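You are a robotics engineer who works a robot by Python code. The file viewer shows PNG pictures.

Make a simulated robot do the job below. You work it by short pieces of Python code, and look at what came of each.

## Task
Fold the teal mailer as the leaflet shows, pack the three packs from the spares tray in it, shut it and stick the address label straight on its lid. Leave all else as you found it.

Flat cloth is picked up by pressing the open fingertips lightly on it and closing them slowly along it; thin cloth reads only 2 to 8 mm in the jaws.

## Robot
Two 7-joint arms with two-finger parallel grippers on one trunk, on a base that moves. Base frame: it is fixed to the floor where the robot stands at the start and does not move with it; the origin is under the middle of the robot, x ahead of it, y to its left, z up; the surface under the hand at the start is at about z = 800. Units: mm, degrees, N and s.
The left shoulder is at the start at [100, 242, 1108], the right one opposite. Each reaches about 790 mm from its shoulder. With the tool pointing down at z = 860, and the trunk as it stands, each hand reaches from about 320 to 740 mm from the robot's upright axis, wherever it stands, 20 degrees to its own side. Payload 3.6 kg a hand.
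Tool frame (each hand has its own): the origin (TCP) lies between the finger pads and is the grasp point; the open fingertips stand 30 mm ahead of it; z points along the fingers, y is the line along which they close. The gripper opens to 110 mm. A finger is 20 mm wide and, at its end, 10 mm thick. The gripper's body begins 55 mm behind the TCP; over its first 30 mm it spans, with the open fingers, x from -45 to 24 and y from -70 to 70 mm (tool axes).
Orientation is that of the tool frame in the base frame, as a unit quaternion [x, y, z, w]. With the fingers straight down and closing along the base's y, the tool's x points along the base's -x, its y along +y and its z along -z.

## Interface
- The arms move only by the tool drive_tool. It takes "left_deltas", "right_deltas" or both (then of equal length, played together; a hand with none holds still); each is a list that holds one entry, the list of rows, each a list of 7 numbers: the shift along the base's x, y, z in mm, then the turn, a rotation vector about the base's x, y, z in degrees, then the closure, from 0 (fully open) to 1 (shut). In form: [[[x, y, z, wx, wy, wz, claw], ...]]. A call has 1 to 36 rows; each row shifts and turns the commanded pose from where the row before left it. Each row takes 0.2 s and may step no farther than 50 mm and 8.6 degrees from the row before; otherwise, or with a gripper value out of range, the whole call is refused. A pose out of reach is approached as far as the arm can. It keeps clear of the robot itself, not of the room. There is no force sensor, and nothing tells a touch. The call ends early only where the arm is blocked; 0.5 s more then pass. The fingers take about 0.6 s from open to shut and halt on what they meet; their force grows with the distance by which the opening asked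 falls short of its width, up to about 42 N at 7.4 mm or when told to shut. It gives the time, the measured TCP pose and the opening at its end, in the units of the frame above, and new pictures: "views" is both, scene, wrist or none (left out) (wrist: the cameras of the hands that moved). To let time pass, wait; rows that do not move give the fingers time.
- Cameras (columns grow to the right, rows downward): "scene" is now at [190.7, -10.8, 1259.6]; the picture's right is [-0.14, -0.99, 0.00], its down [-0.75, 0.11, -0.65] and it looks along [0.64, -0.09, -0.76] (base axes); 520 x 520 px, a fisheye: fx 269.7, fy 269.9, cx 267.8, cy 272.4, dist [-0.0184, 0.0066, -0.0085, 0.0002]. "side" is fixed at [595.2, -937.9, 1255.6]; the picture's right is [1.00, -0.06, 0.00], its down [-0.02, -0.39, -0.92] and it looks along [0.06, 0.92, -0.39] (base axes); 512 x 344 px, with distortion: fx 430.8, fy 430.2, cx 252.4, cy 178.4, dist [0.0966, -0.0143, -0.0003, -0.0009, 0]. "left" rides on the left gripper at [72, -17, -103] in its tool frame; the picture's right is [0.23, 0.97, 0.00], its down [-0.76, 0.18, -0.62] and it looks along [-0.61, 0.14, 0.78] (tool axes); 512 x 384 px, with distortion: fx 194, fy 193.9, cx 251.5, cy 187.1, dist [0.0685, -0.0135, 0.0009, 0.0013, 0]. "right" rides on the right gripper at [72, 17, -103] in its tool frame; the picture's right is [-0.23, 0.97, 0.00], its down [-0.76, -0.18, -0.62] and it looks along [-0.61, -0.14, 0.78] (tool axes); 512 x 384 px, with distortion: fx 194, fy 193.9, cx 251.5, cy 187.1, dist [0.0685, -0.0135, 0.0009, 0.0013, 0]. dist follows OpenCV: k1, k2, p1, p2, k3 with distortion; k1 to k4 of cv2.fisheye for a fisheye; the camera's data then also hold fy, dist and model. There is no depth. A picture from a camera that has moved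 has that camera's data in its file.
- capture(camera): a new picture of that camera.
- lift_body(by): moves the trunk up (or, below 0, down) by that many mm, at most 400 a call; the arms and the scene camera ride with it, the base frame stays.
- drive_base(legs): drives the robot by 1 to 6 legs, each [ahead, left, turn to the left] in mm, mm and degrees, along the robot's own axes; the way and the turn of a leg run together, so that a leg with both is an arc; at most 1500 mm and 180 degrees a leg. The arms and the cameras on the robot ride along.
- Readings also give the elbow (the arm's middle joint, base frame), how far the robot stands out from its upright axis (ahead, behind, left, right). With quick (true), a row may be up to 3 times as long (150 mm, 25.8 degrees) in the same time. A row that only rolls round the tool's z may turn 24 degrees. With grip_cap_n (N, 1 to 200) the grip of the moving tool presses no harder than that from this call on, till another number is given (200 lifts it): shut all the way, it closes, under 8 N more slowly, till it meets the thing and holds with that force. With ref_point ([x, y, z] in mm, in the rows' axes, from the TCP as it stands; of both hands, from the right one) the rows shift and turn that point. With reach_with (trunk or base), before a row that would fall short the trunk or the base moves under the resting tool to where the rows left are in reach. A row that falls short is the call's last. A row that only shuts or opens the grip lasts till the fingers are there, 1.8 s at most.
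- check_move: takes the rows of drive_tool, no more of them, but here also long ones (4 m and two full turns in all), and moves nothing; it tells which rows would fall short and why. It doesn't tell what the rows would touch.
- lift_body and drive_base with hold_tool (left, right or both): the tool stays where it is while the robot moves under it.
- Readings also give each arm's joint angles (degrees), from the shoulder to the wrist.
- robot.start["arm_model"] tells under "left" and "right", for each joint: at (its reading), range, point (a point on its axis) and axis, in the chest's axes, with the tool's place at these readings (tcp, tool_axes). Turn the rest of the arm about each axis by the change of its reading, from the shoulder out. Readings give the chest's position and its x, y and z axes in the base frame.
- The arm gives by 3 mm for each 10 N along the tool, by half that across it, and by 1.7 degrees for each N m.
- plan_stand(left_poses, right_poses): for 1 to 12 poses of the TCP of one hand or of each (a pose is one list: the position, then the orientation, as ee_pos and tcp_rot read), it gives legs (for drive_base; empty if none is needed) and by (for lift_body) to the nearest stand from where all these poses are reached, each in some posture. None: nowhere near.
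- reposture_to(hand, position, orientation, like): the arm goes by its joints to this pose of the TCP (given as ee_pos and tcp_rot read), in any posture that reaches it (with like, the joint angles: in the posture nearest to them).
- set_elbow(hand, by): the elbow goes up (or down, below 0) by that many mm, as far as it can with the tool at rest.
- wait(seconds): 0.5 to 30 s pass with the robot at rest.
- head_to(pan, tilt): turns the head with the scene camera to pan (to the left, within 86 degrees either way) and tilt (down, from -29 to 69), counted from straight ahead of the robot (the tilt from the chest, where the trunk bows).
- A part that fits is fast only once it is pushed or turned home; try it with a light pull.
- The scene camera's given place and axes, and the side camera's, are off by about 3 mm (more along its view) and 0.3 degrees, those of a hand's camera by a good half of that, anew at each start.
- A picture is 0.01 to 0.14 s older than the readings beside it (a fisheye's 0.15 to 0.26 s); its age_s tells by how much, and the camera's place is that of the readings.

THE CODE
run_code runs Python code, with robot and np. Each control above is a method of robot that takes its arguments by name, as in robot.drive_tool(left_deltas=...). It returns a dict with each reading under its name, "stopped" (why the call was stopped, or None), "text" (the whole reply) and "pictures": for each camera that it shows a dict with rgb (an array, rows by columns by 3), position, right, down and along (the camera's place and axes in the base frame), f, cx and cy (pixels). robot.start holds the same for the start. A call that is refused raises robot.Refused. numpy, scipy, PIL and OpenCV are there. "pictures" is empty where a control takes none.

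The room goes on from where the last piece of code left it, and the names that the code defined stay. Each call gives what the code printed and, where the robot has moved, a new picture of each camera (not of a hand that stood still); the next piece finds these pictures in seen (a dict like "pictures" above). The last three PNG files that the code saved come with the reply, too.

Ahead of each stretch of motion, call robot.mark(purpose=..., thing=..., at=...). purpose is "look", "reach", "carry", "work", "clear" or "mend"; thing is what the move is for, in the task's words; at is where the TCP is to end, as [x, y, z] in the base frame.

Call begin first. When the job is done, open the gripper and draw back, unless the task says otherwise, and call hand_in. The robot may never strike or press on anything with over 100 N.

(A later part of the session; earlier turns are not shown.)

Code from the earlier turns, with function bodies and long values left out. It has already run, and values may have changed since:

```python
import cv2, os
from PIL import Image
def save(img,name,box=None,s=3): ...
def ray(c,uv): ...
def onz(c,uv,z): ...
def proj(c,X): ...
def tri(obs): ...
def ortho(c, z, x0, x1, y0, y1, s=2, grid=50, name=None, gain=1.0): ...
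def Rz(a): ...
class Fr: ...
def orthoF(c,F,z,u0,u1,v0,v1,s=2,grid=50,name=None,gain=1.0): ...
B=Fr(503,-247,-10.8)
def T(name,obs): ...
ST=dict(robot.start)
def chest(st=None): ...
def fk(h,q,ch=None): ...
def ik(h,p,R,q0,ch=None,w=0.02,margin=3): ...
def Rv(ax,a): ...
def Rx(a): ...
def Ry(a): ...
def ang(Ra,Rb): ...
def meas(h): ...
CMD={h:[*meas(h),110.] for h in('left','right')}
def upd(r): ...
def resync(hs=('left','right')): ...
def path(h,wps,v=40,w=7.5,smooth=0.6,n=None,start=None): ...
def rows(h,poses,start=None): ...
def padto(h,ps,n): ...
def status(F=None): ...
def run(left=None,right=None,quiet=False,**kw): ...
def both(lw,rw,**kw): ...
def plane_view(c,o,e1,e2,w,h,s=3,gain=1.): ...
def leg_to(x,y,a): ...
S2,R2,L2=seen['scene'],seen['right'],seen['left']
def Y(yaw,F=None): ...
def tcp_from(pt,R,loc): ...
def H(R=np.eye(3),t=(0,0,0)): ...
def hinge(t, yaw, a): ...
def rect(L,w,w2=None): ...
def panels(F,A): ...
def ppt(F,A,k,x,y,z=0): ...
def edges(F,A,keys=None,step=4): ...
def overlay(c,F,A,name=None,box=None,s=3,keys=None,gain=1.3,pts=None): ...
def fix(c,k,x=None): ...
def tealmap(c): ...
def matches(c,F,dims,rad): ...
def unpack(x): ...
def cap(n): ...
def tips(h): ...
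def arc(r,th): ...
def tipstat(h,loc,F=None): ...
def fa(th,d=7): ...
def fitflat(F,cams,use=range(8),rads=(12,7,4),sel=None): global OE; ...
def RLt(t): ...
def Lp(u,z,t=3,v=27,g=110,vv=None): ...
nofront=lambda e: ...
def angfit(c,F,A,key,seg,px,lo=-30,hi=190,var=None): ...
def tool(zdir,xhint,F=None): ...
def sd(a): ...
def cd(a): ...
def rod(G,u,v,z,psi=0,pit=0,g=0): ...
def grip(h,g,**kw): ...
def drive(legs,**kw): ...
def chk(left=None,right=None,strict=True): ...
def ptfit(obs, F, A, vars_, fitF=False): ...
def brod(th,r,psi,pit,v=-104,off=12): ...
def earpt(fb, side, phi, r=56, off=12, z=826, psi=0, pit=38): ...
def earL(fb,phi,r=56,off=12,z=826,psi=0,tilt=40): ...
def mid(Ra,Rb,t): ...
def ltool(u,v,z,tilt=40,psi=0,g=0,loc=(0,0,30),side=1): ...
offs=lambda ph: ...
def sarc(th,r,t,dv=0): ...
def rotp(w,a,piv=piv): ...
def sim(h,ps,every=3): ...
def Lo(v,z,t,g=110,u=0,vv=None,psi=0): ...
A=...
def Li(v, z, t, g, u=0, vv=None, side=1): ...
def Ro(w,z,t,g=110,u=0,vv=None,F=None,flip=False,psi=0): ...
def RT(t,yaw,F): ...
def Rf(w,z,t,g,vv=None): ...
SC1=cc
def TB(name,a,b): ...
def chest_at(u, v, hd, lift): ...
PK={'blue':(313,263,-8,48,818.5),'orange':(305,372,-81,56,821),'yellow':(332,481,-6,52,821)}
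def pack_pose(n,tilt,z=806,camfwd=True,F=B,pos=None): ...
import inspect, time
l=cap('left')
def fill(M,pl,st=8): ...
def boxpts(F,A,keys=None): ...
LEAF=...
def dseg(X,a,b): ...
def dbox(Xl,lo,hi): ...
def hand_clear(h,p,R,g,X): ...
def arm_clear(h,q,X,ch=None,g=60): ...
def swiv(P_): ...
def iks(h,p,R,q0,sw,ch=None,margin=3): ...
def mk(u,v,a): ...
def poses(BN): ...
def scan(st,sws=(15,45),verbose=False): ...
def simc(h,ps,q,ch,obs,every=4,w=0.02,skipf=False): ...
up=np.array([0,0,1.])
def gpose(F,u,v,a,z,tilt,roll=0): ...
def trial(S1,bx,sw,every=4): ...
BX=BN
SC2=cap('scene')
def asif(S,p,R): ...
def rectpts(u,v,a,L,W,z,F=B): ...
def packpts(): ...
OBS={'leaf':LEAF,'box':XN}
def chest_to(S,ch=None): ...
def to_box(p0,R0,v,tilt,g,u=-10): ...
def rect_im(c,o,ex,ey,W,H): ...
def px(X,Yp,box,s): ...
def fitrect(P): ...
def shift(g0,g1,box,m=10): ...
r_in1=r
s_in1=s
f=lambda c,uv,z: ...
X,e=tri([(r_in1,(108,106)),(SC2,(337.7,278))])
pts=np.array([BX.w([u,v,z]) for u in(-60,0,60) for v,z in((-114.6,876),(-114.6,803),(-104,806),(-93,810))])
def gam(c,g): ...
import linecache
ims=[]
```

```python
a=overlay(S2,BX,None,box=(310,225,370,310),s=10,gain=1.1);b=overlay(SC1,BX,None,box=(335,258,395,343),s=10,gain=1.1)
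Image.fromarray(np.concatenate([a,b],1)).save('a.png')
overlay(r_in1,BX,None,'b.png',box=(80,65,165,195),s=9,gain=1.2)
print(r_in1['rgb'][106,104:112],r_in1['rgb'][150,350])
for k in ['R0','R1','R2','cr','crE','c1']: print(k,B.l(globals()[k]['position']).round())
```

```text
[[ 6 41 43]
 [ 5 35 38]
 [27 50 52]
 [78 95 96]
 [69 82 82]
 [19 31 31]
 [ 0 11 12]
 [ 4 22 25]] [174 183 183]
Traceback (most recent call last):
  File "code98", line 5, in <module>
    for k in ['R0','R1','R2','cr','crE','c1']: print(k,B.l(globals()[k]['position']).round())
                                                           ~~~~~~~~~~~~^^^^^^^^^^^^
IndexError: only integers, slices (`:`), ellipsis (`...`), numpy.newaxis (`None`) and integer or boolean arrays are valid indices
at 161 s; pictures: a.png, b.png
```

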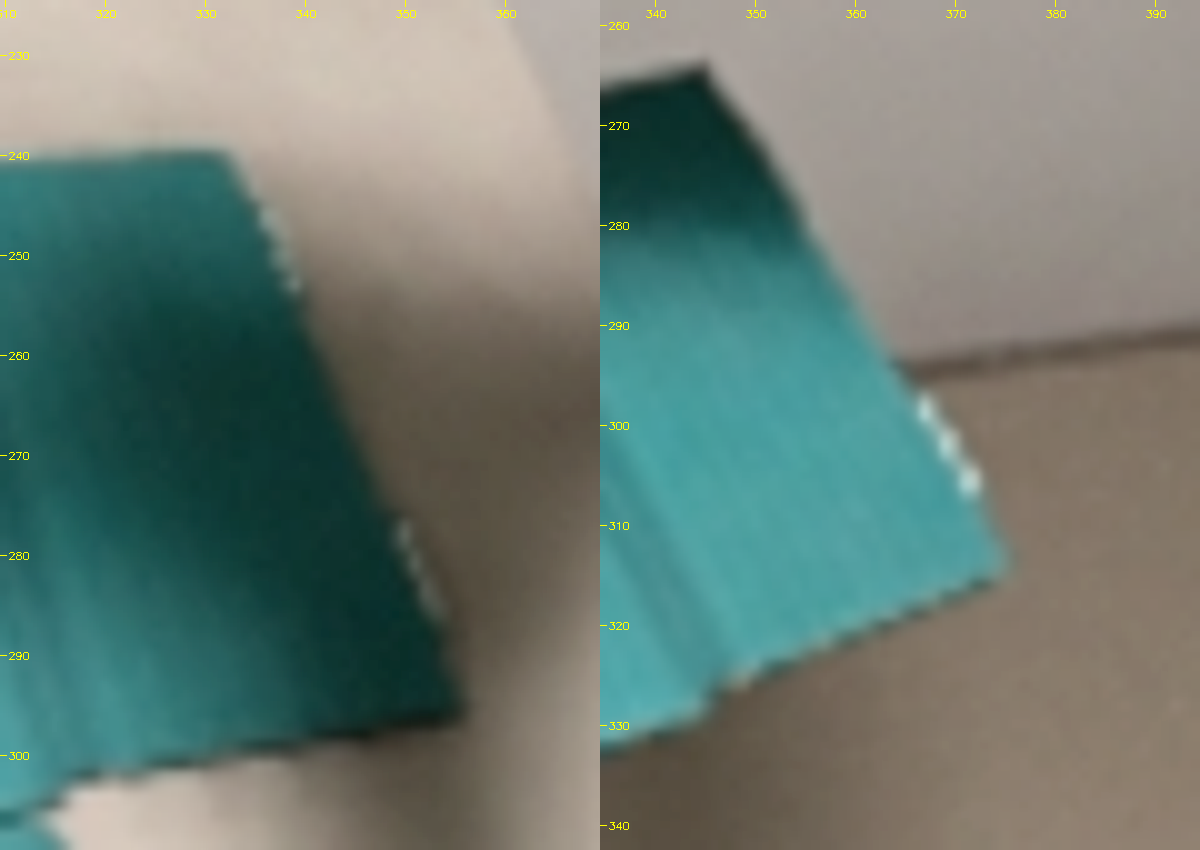

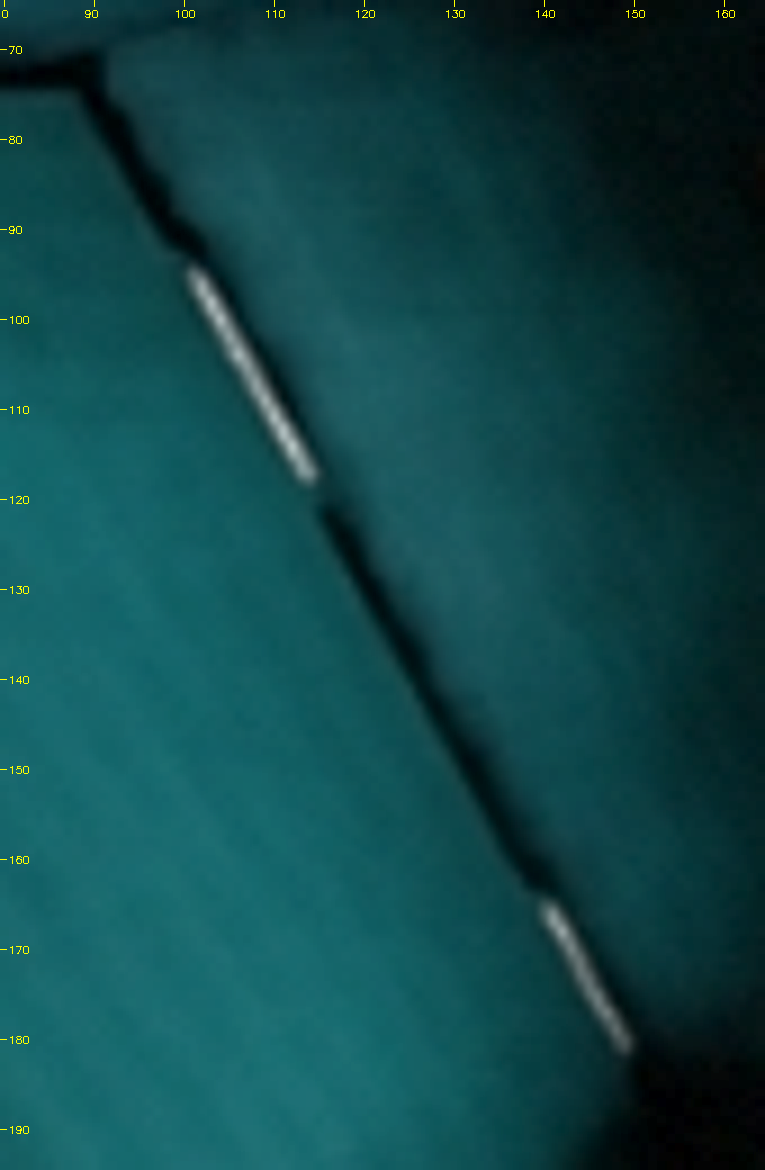

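```python
def wp_(v,z,g,u=-12,t=10):
    p,R=gpose(BX,u,v,0,z,t);return [p,R,g]
ps=path('right',[tuple(wp_(110,898,42,u=-15)),tuple(wp_(110,824,42))+(28,)],v=45)
ps2=[wp_(113,824,31),wp_(115.5,824.5,22),wp_(117.7,826,15),wp_(119.3,827.5,8),wp_(119.3,827.5,0),wp_(119.3,828.5,0),wp_(119.3,829.5,0),wp_(119.3,829.5,0)]
simc('right',ps+ps2,np.array(ST['right_joint angles']),chest(),OBS,4,skipf=True);chk(None,ps+ps2)
robot.mark(purpose='mend',thing='teal mailer left inner wall',at=[float(x) for x in ps2[-1][0]])
run(None,ps+ps2,grip_cap_n=28)
r=cap('right');s=cap('side')
overlay(gam(r,0.7),BX,None,'a.png',box=(150,0,350,230),s=4.5);overlay(gam(s,0.7),BX,None,'b.png',box=(170,190,250,280),s=10)
```

```text
0 [  33. -136.  929.] [ 106  142 -103   77 -118   85  -32] e0 d506 sw1 elb [-259.  -10. 1162.]  leaf:up 232 box:cam 33
4 [ 63.  13. 916.] [ 109  142 -108  105 -131   87   -1] e0 d412 sw0 elb [-254.   -8. 1148.]  leaf:body 201 box:cam 32
8 [ 67.  19. 855.] [ 117  141 -119  100 -135   80    1] e0 d429 sw0 elb [-244.   -0. 1116.]  leaf:body 203 box:cam 18
12 [ 68.  25. 859.] [ 116  141 -119  102 -135   81    3] e0 d424 sw0 elb [-243.   -0. 1118.]  leaf:body 197 box:cam 19
15 [ 68.  25. 861.] [ 116  141 -118  102 -135   81    3] e0 d424 sw0 elb [-243.   -1. 1119.]  leaf:body 197 box:cam 19
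worst {'leaf': (197, 'body', 14), 'box': (19, 'cam', 9)}
check: 16 every row is in reach
left tcp(F) [-385.5  875.3 1046.9] meas-cmd(F) [ 0.9 -1.9  0.6] rot err [0.1 0.1 0. ] gap 31.8 q [ 121   60 -113  127  128  -98   82] elb [-667.  937. 1275.]
right tcp(F) [ 65.5  25.  861.1] meas-cmd(F) [-2.5 -0.3  0.3] rot err [ 0.3  0.  -0. ] gap 8.5 q [ 107  137 -121  101 -127   70   10] elb [-232.   -8. 1158.]
t 164.8 base [119.3, 262.2, 35.0] chest [155.5, 280.8, 1213.6] stopped None
at 165 s; pictures: scene, right, side, a.png, b.png
```

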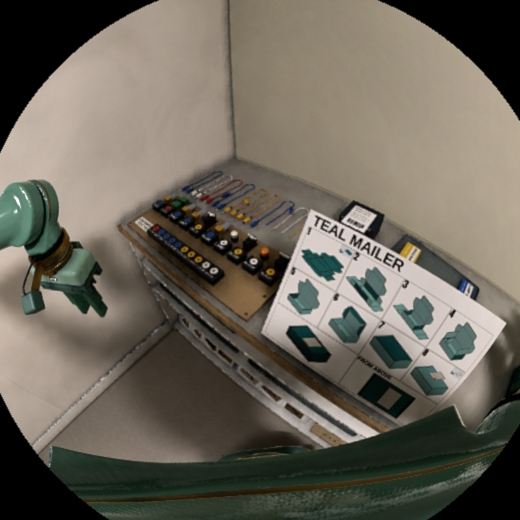

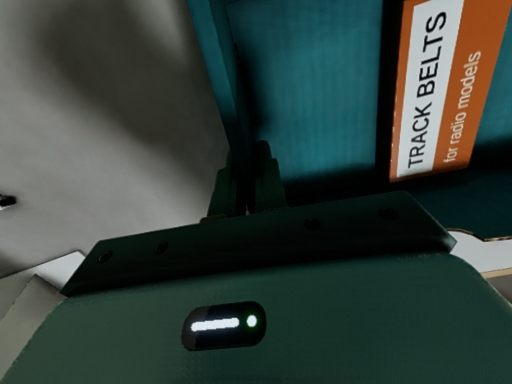

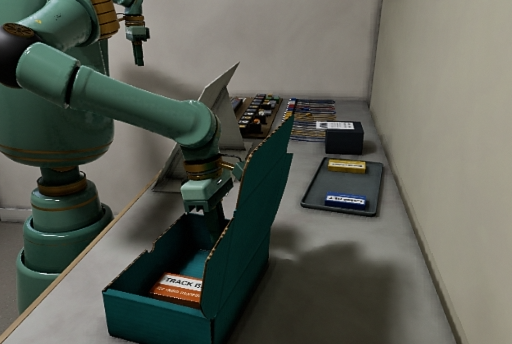

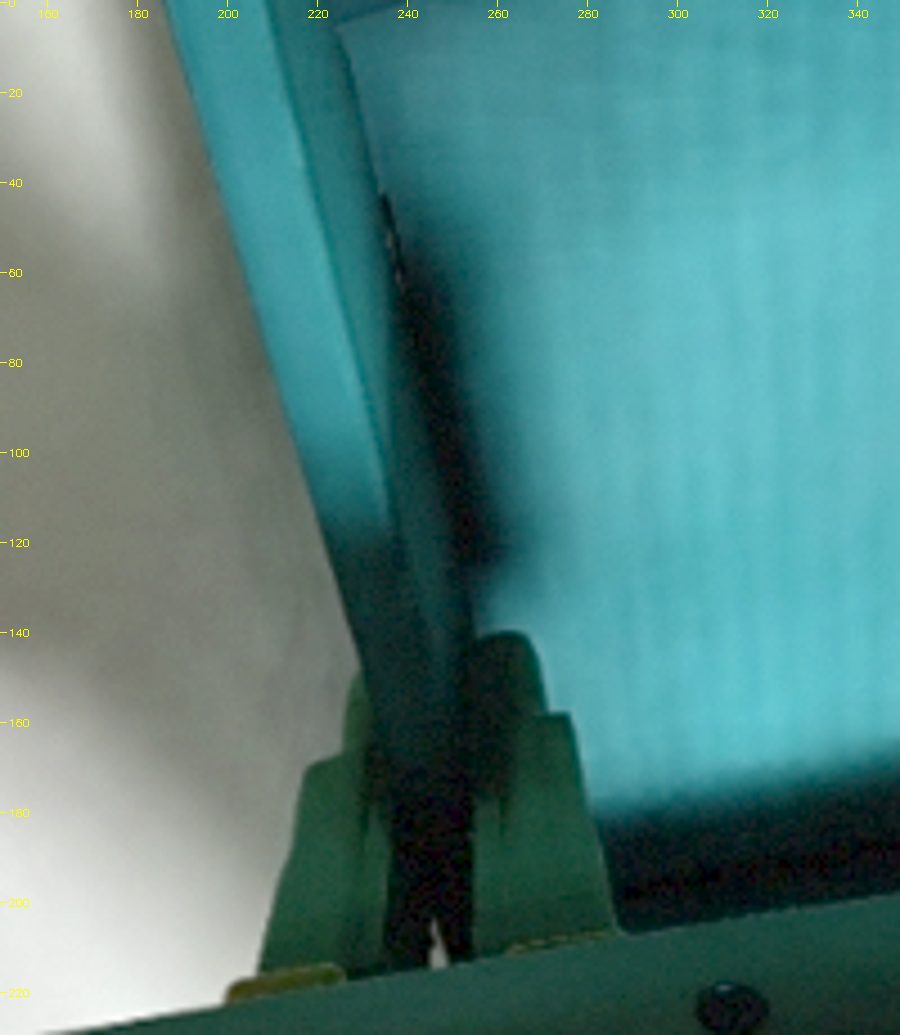

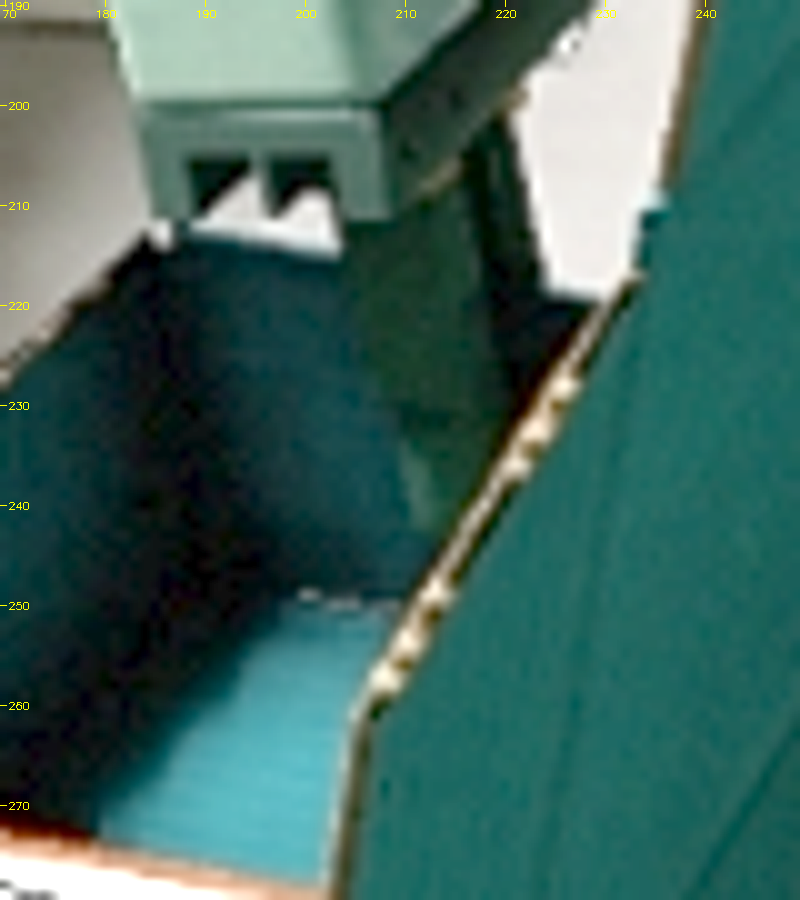

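```python
ps=[wp_(119.3,826.5,0),wp_(119.3,824,0),wp_(119.3,824,0),wp_(119.3,824,0),wp_(119.3,824,6),wp_(119.3,824,11),wp_(119,824,18),wp_(117,825,28),wp_(114,827,42)]
robot.mark(purpose='mend',thing='teal mailer left inner wall',at=[float(x) for x in ps[-1][0]])
run(None,ps)
r=cap('right');s=cap('side')
overlay(gam(r,0.7),BX,None,'a.png',box=(150,0,350,230),s=4.5,pts=np.array([BX.w([u,114.6,803]) for u in(70,57,26,0)]));overlay(gam(s,0.7),BX,None,'b.png',box=(170,190,250,280),s=10)
```

```text
left tcp(F) [-385.8  875.4 1046.9] meas-cmd(F) [ 0.6 -1.7  0.6] rot err [0. 0. 0.] gap 31.8 q [ 121   60 -113  127  128  -98   82] elb [-667.  937. 1275.]
right tcp(F) [ 65.1  20.2 859.1] meas-cmd(F) [-1.8  0.2  0.8] rot err [-0.1  0.2  0.1] gap 41.9 q [ 107  137 -121  100 -126   69    9] elb [-232.   -8. 1158.]
t 166.9 base [119.3, 262.2, 35.0] chest [155.3, 281.1, 1213.6] stopped None
at 167 s; pictures: scene, right, side, a.png, b.png
```

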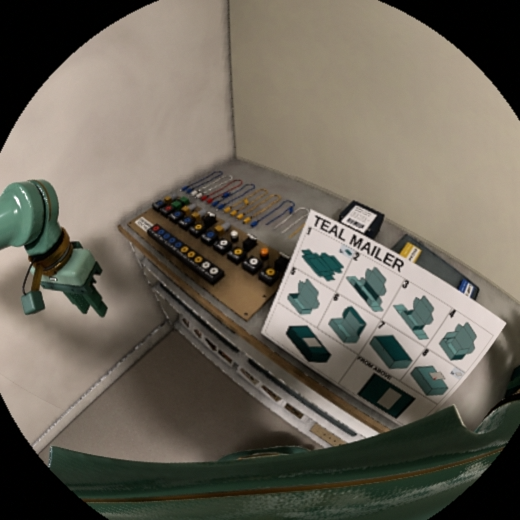

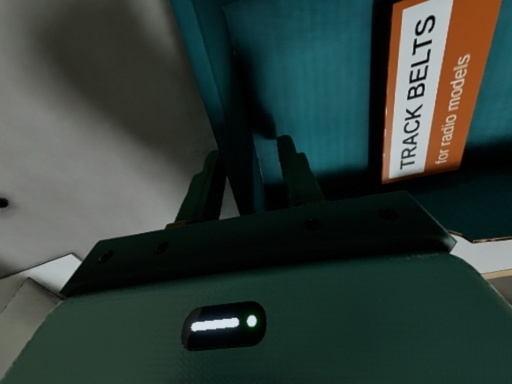

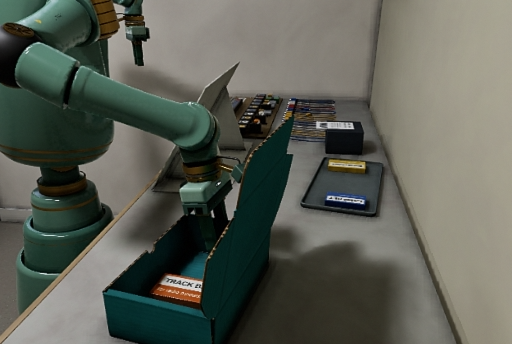

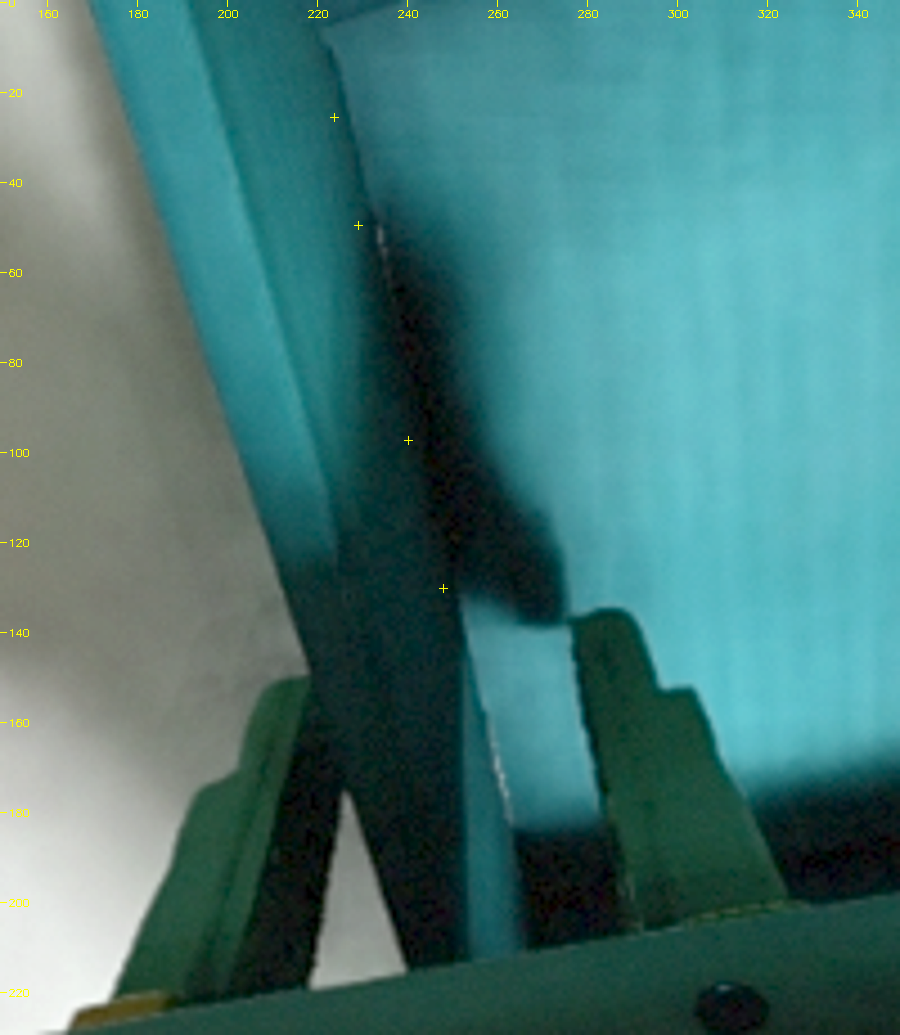

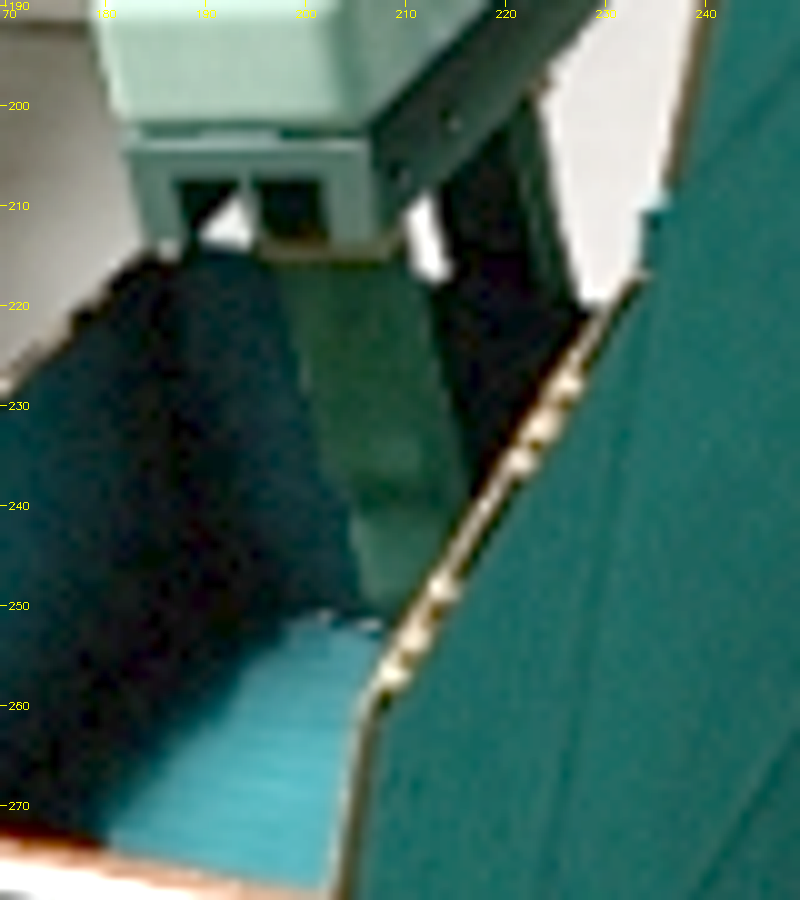

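```python
PK['yellow']=(341,489,-6,51,821);PK['blue']=(322,271,-9,47,818.5)
p0,R0,g=CMD['right']
for T in(18,25,32):
    py=gpose(B,336,489.5,-6,804.5,T)
    w=[(p0+up*78,R0,46,32),(BX.w([5,250,965]),R0,60),(B.w([250,270,985]),py[1],70),(py[0]+up*85,py[1],70)]
    ps=path('right',w);q=simc('right',ps,np.array(ST['right_joint angles']),chest(),OBS,0,skipf=True)
    ps2=path('right',[(py[0],py[1],70)],start=ps[-1]);simc('right',ps2,q,chest(),OBS,10)
    P_=fk('right',q)[2];print('pre',B.l(P_[3]).round(),swiv(P_))
    q2,e=iks('right',*ps[-1][:2],q,45);print('raised',q2.round(),B.l(fk('right',q2)[2][3]).round());simc('right',ps2,q2,chest(),OBS,10)
```

```text
worst {'leaf': (59, 'up', 17), 'box': (22, 'cam', 0)}
0 [327. 490. 908.] [  88   47 -101   48 -119   74   38] e0 d572 sw13 elb [  56.  317. 1169.]  leaf:up 53 box:up 287
3 [327. 490. 836.] [  78   39  -97   33 -115   65   35] e0 d591 sw13 elb [  42.  351. 1124.]  leaf:up 11 box:fore 296
worst {'leaf': (11, 'up', 3), 'box': (288, 'up', 0)}
pre [  57.  313. 1176.] 12.888383326990839
raised [ 105.   41. -142.   50.  -84.   59.   41.] [  56.  342. 1224.]
0 [327. 490. 908.] [ 103   40 -141   48  -83   57   41] e0 d572 sw44 elb [  56.  346. 1214.]  leaf:up 92 box:fore 332
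3 [327. 490. 836.] [  89   35 -136   33  -78   53   36] e0 d591 sw44 elb [  45.  371. 1151.]  leaf:up 36 box:fore 322
worst {'leaf': (36, 'up', 3), 'box': (323, 'fore', 3)}
worst {'leaf': (63, 'up', 17), 'box': (22, 'cam', 0)}
0 [323. 491. 908.] [  89   50 -103   58 -128   70   51] e0 d552 sw14 elb [  57.  298. 1173.]  leaf:up 56 box:up 275
3 [323. 491. 836.] [  79   44 -101   47 -125   60   52] e0 d573 sw16 elb [  48.  325. 1131.]  leaf:up 18 box:up 280
worst {'leaf': (19, 'up', 3), 'box': (275, 'up', 0)}
pre [  58.  295. 1180.] 14.28823332848512
raised [ 109.   43. -144.   60.  -97.   53.   58.] [  57.  330. 1236.]
0 [323. 491. 908.] [ 106   43 -143   58  -97   51   58] e0 d552 sw44 elb [  57.  334. 1227.]  leaf:up 102 box:fore 330
3 [323. 491. 836.] [  93   38 -139   47  -93   45   58] e0 d573 sw44 elb [  51.  356. 1170.]  leaf:up 54 box:fore 318
worst {'leaf': (55, 'up', 3), 'box': (319, 'fore', 3)}
worst {'leaf': (65, 'up', 17), 'box': (22, 'cam', 0)}
0 [320. 491. 907.] [  90   52 -106   66 -138   68   62] e0 d535 sw16 elb [  57.  288. 1175.]  leaf:up 58 box:up 268
3 [320. 491. 835.] [  80   47 -105   55 -137   58   66] e0 d558 sw18 elb [  49.  313. 1134.]  leaf:up 22 box:up 271
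worst {'leaf': (22, 'up', 3), 'box': (268, 'up', 1)}
pre [  58.  284. 1182.] 15.89638495878307
raised [ 110.   45. -144.   67. -114.   52.   74.] [  57.  321. 1239.]
0 [320. 491. 907.] [ 107   44 -144   66 -114   50   75] e0 d535 sw42 elb [  58.  325. 1230.]  leaf:up 105 box:fore 326
3 [320. 491. 835.] [  94   40 -141   55 -112   43   78] e0 d558 sw43 elb [  53.  349. 1177.]  leaf:up 60 box:fore 316
worst {'leaf': (61, 'up', 3), 'box': (316, 'fore', 3)}
at 167 s; pictures: none, as the robot has not moved
```

```python
py=gpose(B,336,489.5,-6,804.5,22)
w=[(p0+up*78,R0,46,32),(BX.w([5,250,965]),R0,60),(B.w([250,270,985]),py[1],70),(py[0]+up*85,py[1],70)]
ps=path('right',w);chk(None,ps)
robot.mark(purpose='reach',thing='yellow pack',at=[float(x) for x in py[0]])
run(None,ps)
rr=robot.set_elbow(hand='right',by=55);upd(rr);status()
r=cap('right');s=cap('side')
overlay(r,BX,None,'a.png',box=(110,0,410,260),s=4,gain=1.3,pts=packpts());overlay(gam(s,0.7),BX,None,'b.png',box=(100,190,260,330),s=6)
```

```text
check: 18 every row is in reach
left tcp(F) [-385.5  875.6 1046.8] meas-cmd(F) [ 0.9 -1.6  0.5] rot err [0.1 0.1 0. ] gap 31.8 q [ 121   60 -113  127  128  -98   82] elb [-667.  939. 1275.]
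right tcp(F) [325.7 492.9 921.1] meas-cmd(F) [0.9 2.2 0. ] rot err [ 0.2  0.1 -0.1] gap 69.8 q [  90   50 -102   56 -124   73   44] elb [  56.  302. 1177.]
t 171.0 base [119.3, 262.1, 35.0] chest [155.4, 281.1, 1214.1] stopped None
left tcp(F) [-386.8  877.2 1048.2] meas-cmd(F) [-0.4  0.   1.9] rot err [ 0.   0.  -0.1] gap 31.8 q [ 121   60 -113  127  128  -98   82] elb [-667.  939. 1275.]
right tcp(F) [326.  492.9 921.1] meas-cmd(F) [1.2 2.2 0. ] rot err [ 0.2 -0.  -0. ] gap 69.8 q [ 106   43 -140   56  -94   56   50] elb [  60.  332. 1228.]
t 172.2 base [119.3, 262.2, 35.0] chest [154.8, 282.0, 1214.5] stopped None
at 172 s; pictures: scene, right, side, a.png, b.png
```

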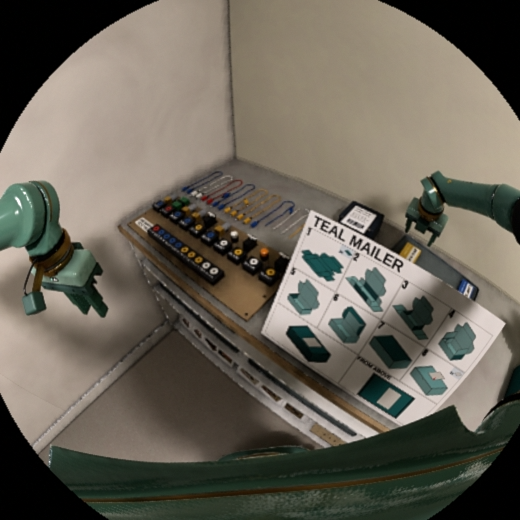

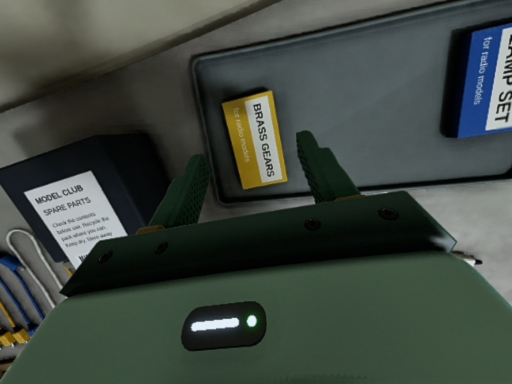

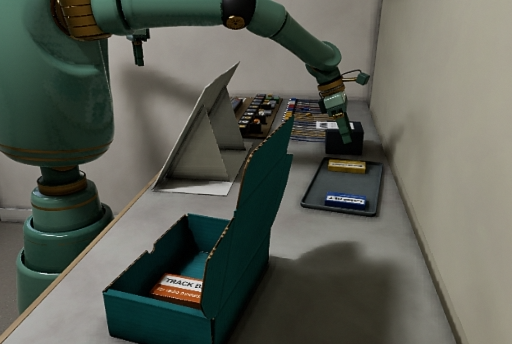

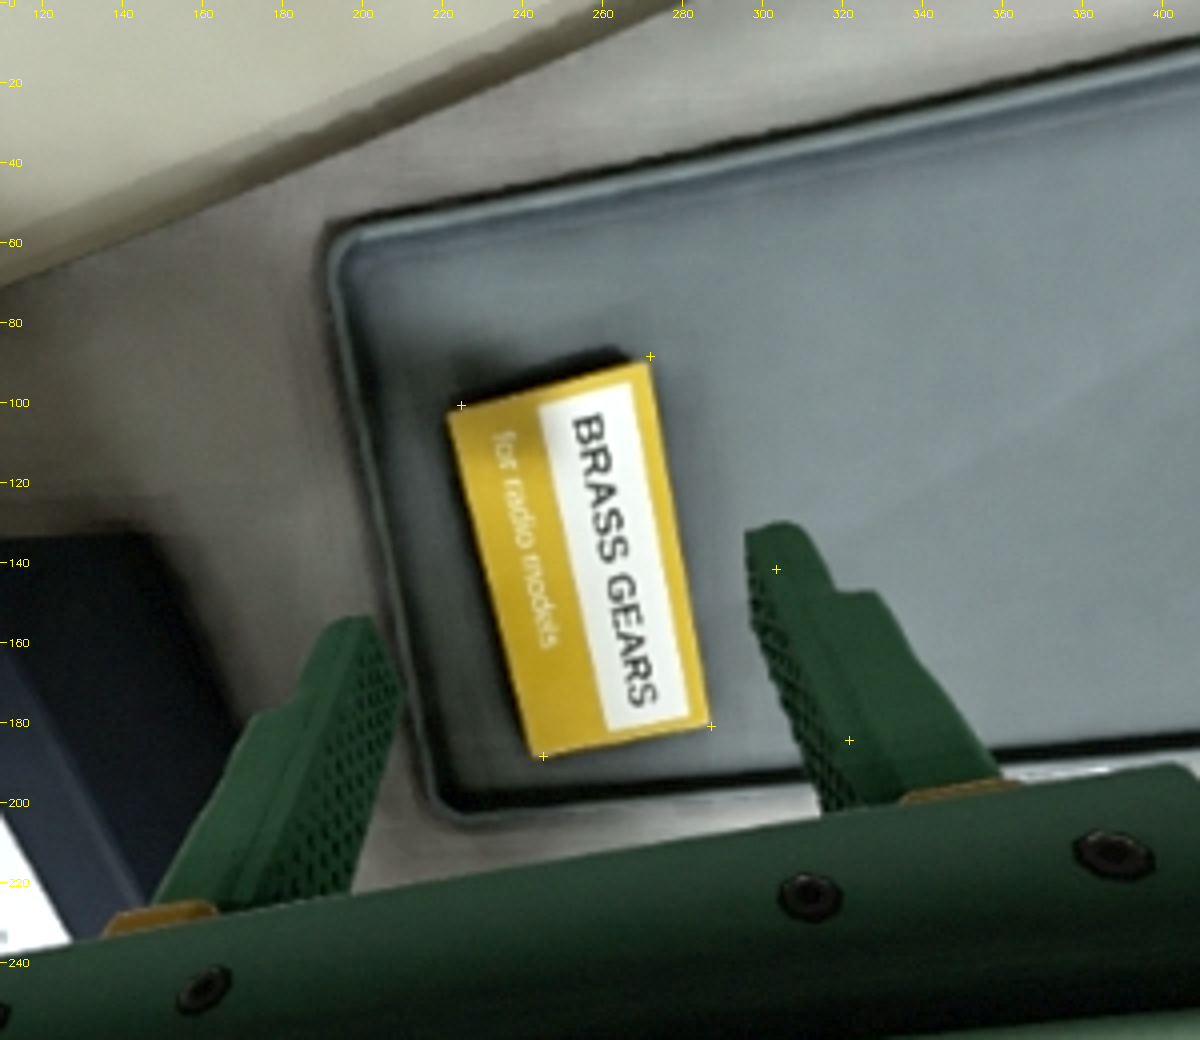

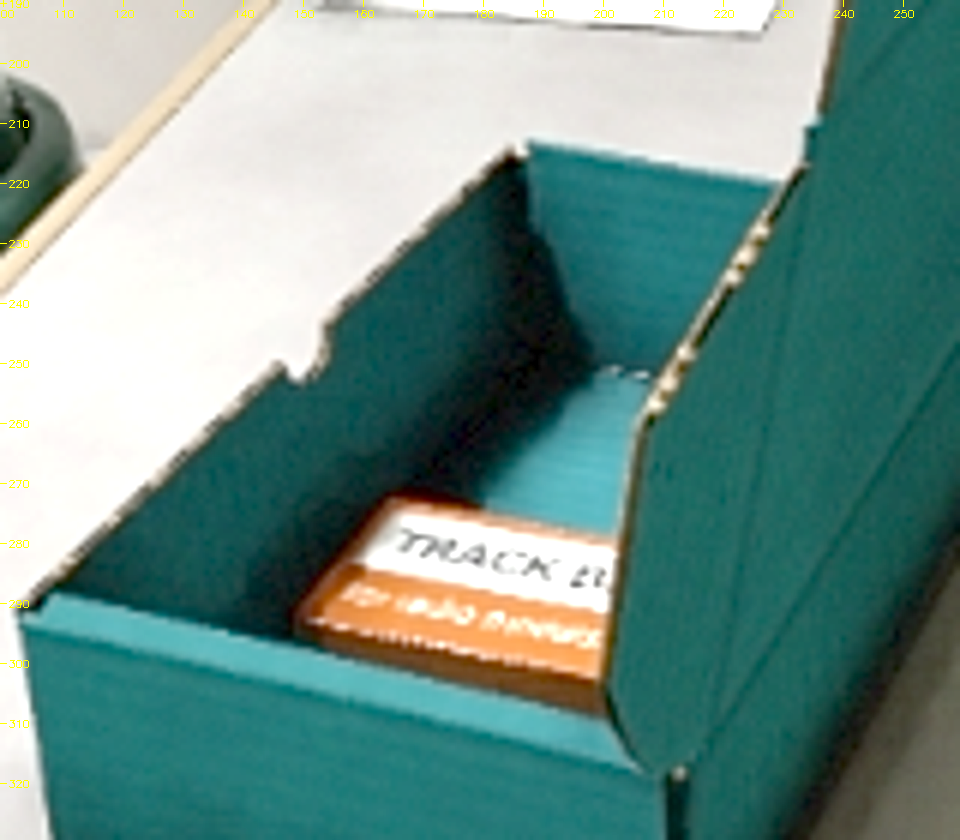

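```python
r_y=r
bx=(110,0);co=[px(*a,bx,4) for a in((533,759),(446,410),(649,361),(711,725))]
for z in(818,821): print(z,fitrect([B.l(np.ravel(onz(r,a,z))) for a in co]))
print('rim',[B.l(np.ravel(onz(r,px(*a,bx,4),808))).round(1) for a in((343,350),(385,590),(420,760))])
print('rim foot',[B.l(np.ravel(onz(r,px(*a,bx,4),803))).round(1) for a in((365,350),(405,590))])
overlay(s,BX,None,'b.png',box=(315,150,385,185),s=14,gain=1.2)
overlay(r,BX,None,'a.png',box=(0,120,180,290),s=6,gain=1.1)
print('blue',[B.l(np.ravel(onz(r,a,818.5))).round(1) for a in((471,30),(457,137))])
```

```text
818 (array([340.7, 491.3]), np.float64(-5.6), np.float64(100.7), np.float64(55.3))
821 (array([340.9, 491. ]), np.float64(-5.6), np.float64(99.4), np.float64(54.5))
rim [array([419.1, 537.8, 808. ]), array([355.2, 551.9, 808. ]), array([300.9, 561.8, 808. ])]
rim foot [array([418.5, 533.2, 803. ]), array([353.3, 547.6, 803. ])]
blue [array([372.7, 287.9, 818.5]), array([283.8, 300.5, 818.5])]
at 172 s; pictures: b.png, a.png
```

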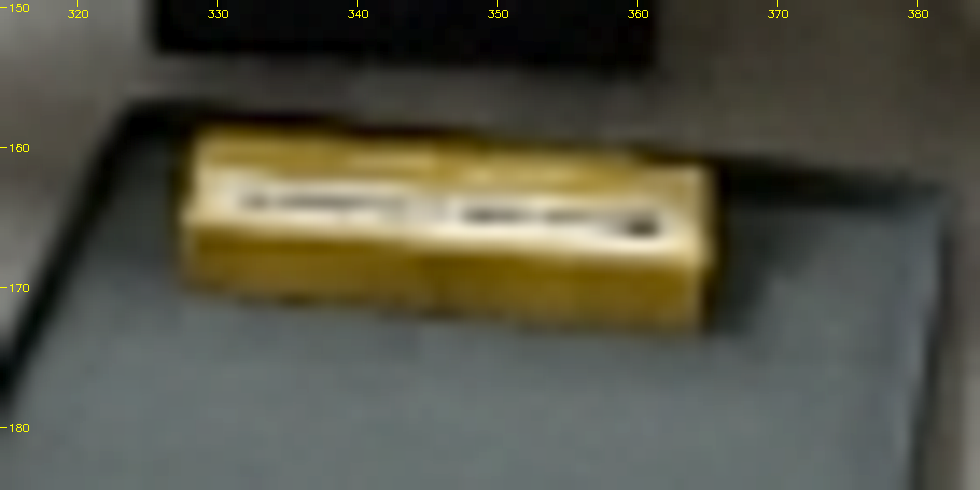

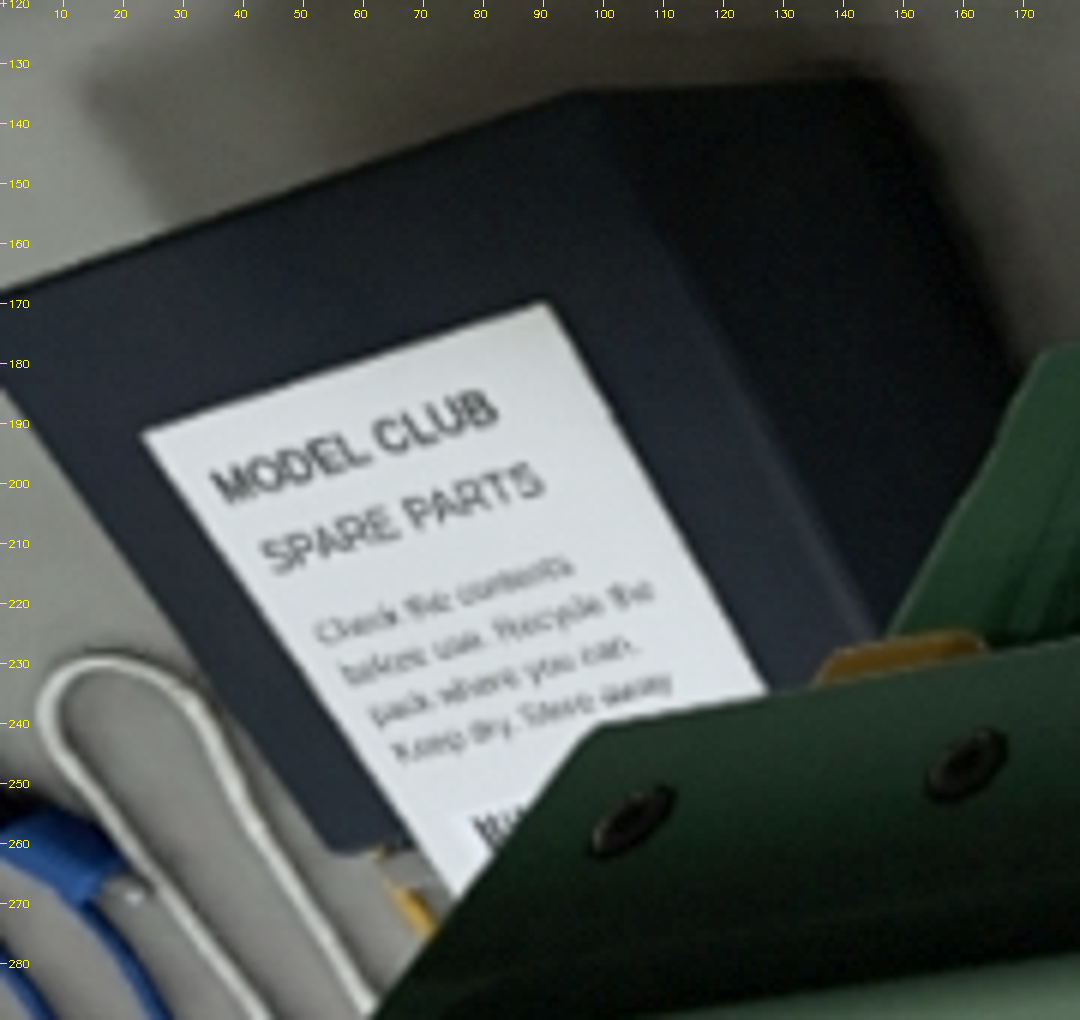

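```python
py=gpose(B,338,488.3,-5.6,804.3,22)
ps=path('right',[(py[0]+up*25,py[1],68),(py[0],py[1],68,16)],v=30)
qq=simc('right',ps,np.array(ST['right_joint angles']),chest(),OBS,3);chk(None,ps)
assert min(arm_clear('right',qq,LEAF).values())>30
robot.mark(purpose='reach',thing='yellow pack',at=[float(x) for x in py[0]])
run(None,ps)
grip('right',0,grip_cap_n=38)
ra=cap('right');sa=cap('side');print(B.l(tips('right')).round(1)[[0,1,5,6]])
pb,Rb=gpose(BX,2,57,0,808,22)
robot.mark(purpose='carry',thing='yellow pack',at=[float(x) for x in pb])
run(None,path('right',[(py[0]+up*40,py[1],0)],v=25))
rb=cap('right');sb=cap('side');time.sleep(1.0);rc=cap('right');sc=cap('side')
Image.fromarray(np.concatenate([overlay(x,BX,None,box=(190,60,330,230),s=3.5) for x in(ra,rb,rc)],1)).save('a.png')
Image.fromarray(np.concatenate([overlay(x,BX,None,box=(315,125,380,185),s=8) for x in(sa,sb,sc)],1)).save('b.png')
```

```text
0 [325. 490. 912.] [ 105   43 -140   54  -94   55   50] e0 d560 sw42 elb [  57.  334. 1222.]  leaf:up 98 box:fore 328
3 [327. 489. 852.] [  93   39 -136   45  -90   50   49] e0 d577 sw42 elb [  52.  353. 1175.]  leaf:up 58 box:fore 317
5 [327. 489. 836.] [  90   38 -135   41  -88   49   47] e0 d582 sw42 elb [  48.  359. 1160.]  leaf:up 44 box:fore 316
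worst {'leaf': (45, 'up', 5), 'box': (316, 'fore', 5)}
check: 6 every row is in reach
left tcp(F) [-386.8  877.  1048.2] meas-cmd(F) [-0.4 -0.2  1.9] rot err [-0.1 -0.1 -0. ] gap 31.8 q [ 121   60 -113  127  128  -98   82] elb [-668.  939. 1272.]
right tcp(F) [325.1 490.1 835.4] meas-cmd(F) [-1.7  0.7 -0.5] rot err [-0.1  0.2 -0.1] gap 67.8 q [  88   40 -125   43  -99   52   48] elb [  51.  349. 1152.]
t 173.6 base [119.3, 262.2, 35.0] chest [156.4, 283.5, 1214.8] stopped None
left tcp(F) [-387.   876.7 1048.3] meas-cmd(F) [-0.6 -0.4  2. ] rot err [-0.1 -0.1 -0. ] gap 31.8 q [ 121   60 -113  127  128  -98   82] elb [-666.  941. 1273.]
right tcp(F) [325.6 490.9 836.5] meas-cmd(F) [-1.2  1.5  0.6] rot err [-0.1  0.2 -0. ] gap 53.6 q [  88   40 -125   42  -99   53   48] elb [  50.  349. 1153.]
t 174.6 base [119.3, 262.2, 35.0] chest [155.9, 283.4, 1214.9] stopped None
[[343.3 462.2 812.4]
 [324.8 464.  805. ]
 [348.5 515.5 812.3]
 [330.  517.3 804.9]]
left tcp(F) [-386.9  876.8 1048.3] meas-cmd(F) [-0.5 -0.3  2. ] rot err [-0.1 -0.1 -0. ] gap 31.8 q [ 122   60 -113  127  128  -98   82] elb [-667.  937. 1274.]
right tcp(F) [326.4 489.4 876.5] meas-cmd(F) [-0.4  0.   0.6] rot err [-0.1  0.2 -0.1] gap 53.6 q [  94   45 -123   50 -106   58   49] elb [  58.  327. 1180.]
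t 175.9 base [119.3, 262.2, 35.0] chest [156.1, 282.6, 1212.8] stopped None
at 176 s; pictures: scene, right, side, a.png, b.png
```

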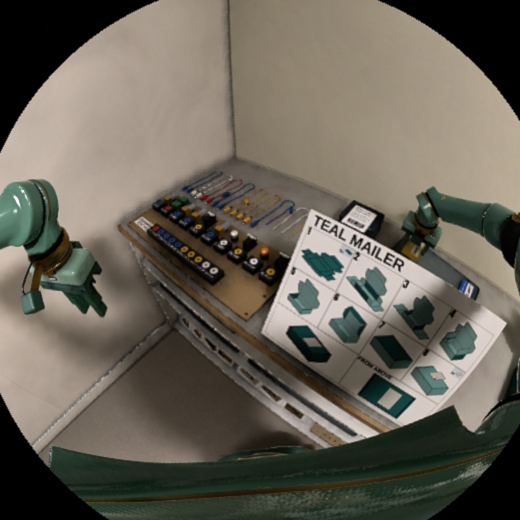

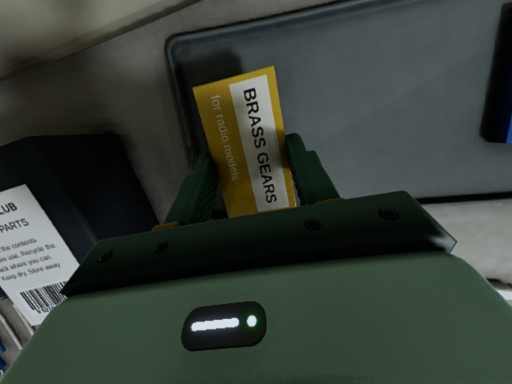

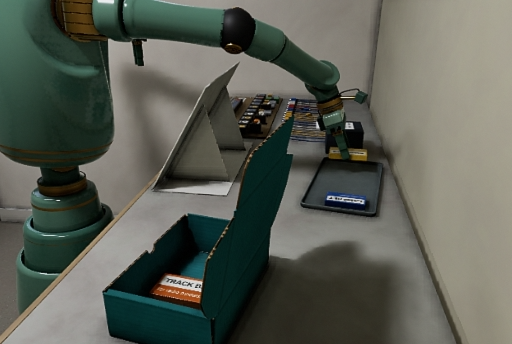

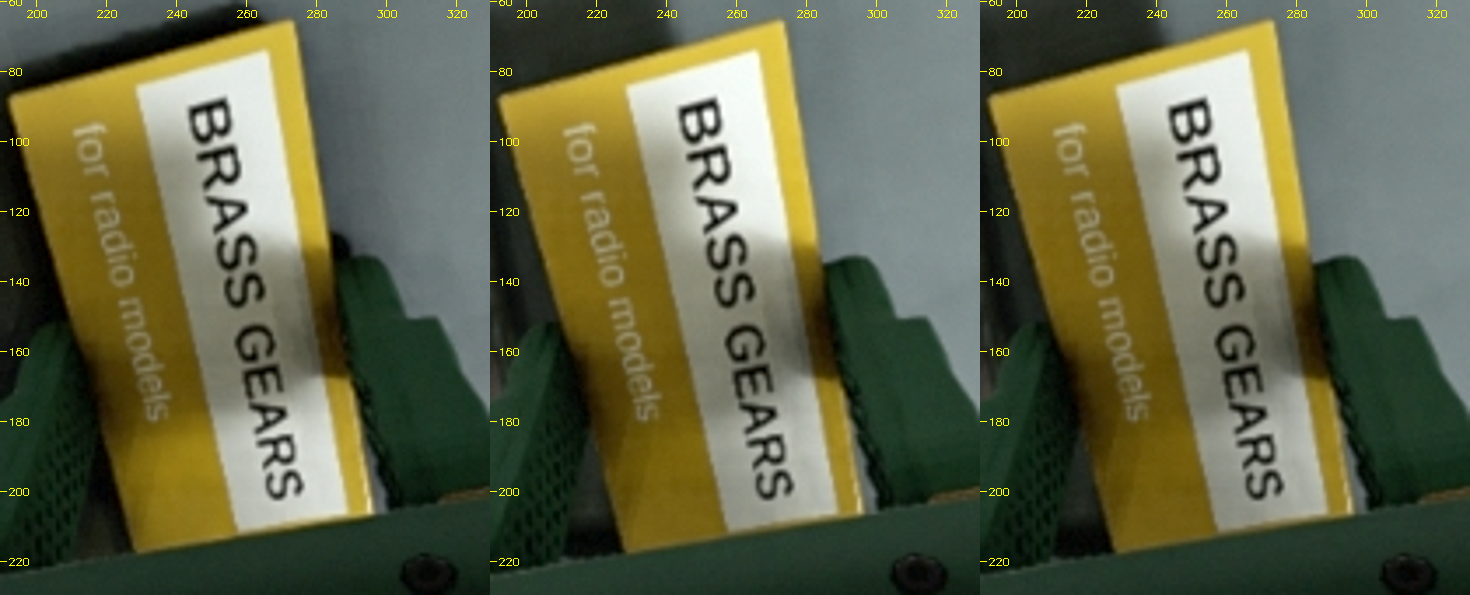

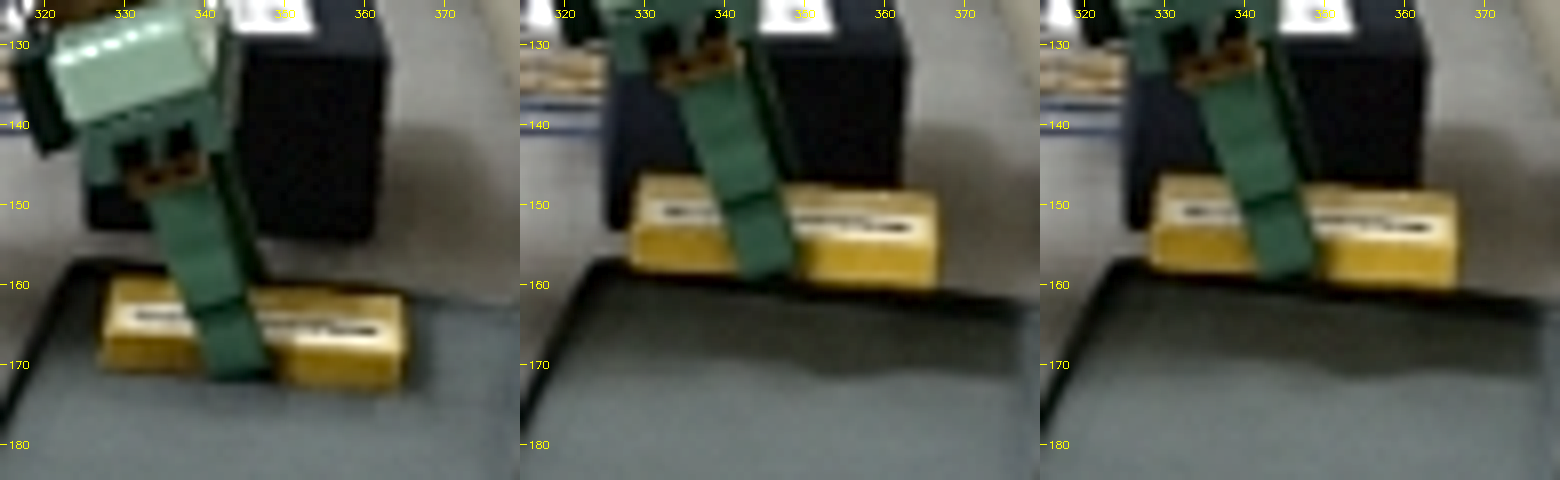

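```python
p0,R0,g=CMD['right']
pb,Rb=gpose(BX,2,58,0,808,22)
w=[(p0+up*35,R0,0,30),(B.w([250,260,960]),mid(R0,Rb,0.5),0),(BX.w([0,250,945]),Rb,0),(BX.w([-12,150,935]),Rb,0),(pb+up*88-BX.R[:,0]*3,Rb,0,34),(pb+up*30,Rb,0,25)]
ps=path('right',w)
simc('right',[[p,R,54] for p,R,g in ps],np.array(ST['right_joint angles']),chest(),OBS,6);chk(None,ps)
run(None,ps)
r=cap('right');s=cap('side')
overlay(gam(r,0.7),BX,A,'a.png',box=(60,0,460,260),s=3,keys=['base','f','b','l1','r1'])
```

```text
0 [327. 489. 888.] [  95   46 -124   52 -106   59   49] e0 d564 sw30 elb [  58.  324. 1187.]  leaf:up 69 box:up 301
6 [264. 302. 951.] [ 120   87 -129   93 -132   75   47] e0 d454 sw12 elb [  -1.  114. 1209.]  leaf:fore 118 box:fore 192
12 [109. 134. 943.] [ 110  132 -113  122 -146   84   30] e0 d341 sw0 elb [-204.   -4. 1156.]  leaf:body 89 box:fing 74
18 [ 62. -36. 901.] [  96  143 -115  101 -117   51    9] e0 d425 sw17 elb [-268.  -13. 1204.]  leaf:up 235 box:fing 23
20 [ 63. -36. 870.] [ 100  142 -121   98 -119   48   10] e0 d437 sw17 elb [-261.  -12. 1184.]  leaf:up 235 box:fing 18
worst {'leaf': (69, 'up', 0), 'box': (19, 'fing', 20)}
check: 21 every row is in reach
left tcp(F) [-386.4  877.5 1045.6] meas-cmd(F) [ 0.   0.4 -0.7] rot err [-0.1 -0.1 -0. ] gap 31.8 q [ 122   60 -113  127  128  -98   82] elb [-667.  937. 1274.]
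right tcp(F) [ 63.6 -37.1 870.2] meas-cmd(F) [ 0.6 -0.8  0.6] rot err [ 0.1 -0.2  0.1] gap 53.6 q [  90  137 -122   98 -110   37   16] elb [-237.  -12. 1223.]
t 180.6 base [119.3, 262.2, 35.0] chest [155.8, 282.2, 1212.6] stopped None
at 181 s; pictures: scene, right, side, a.png
```

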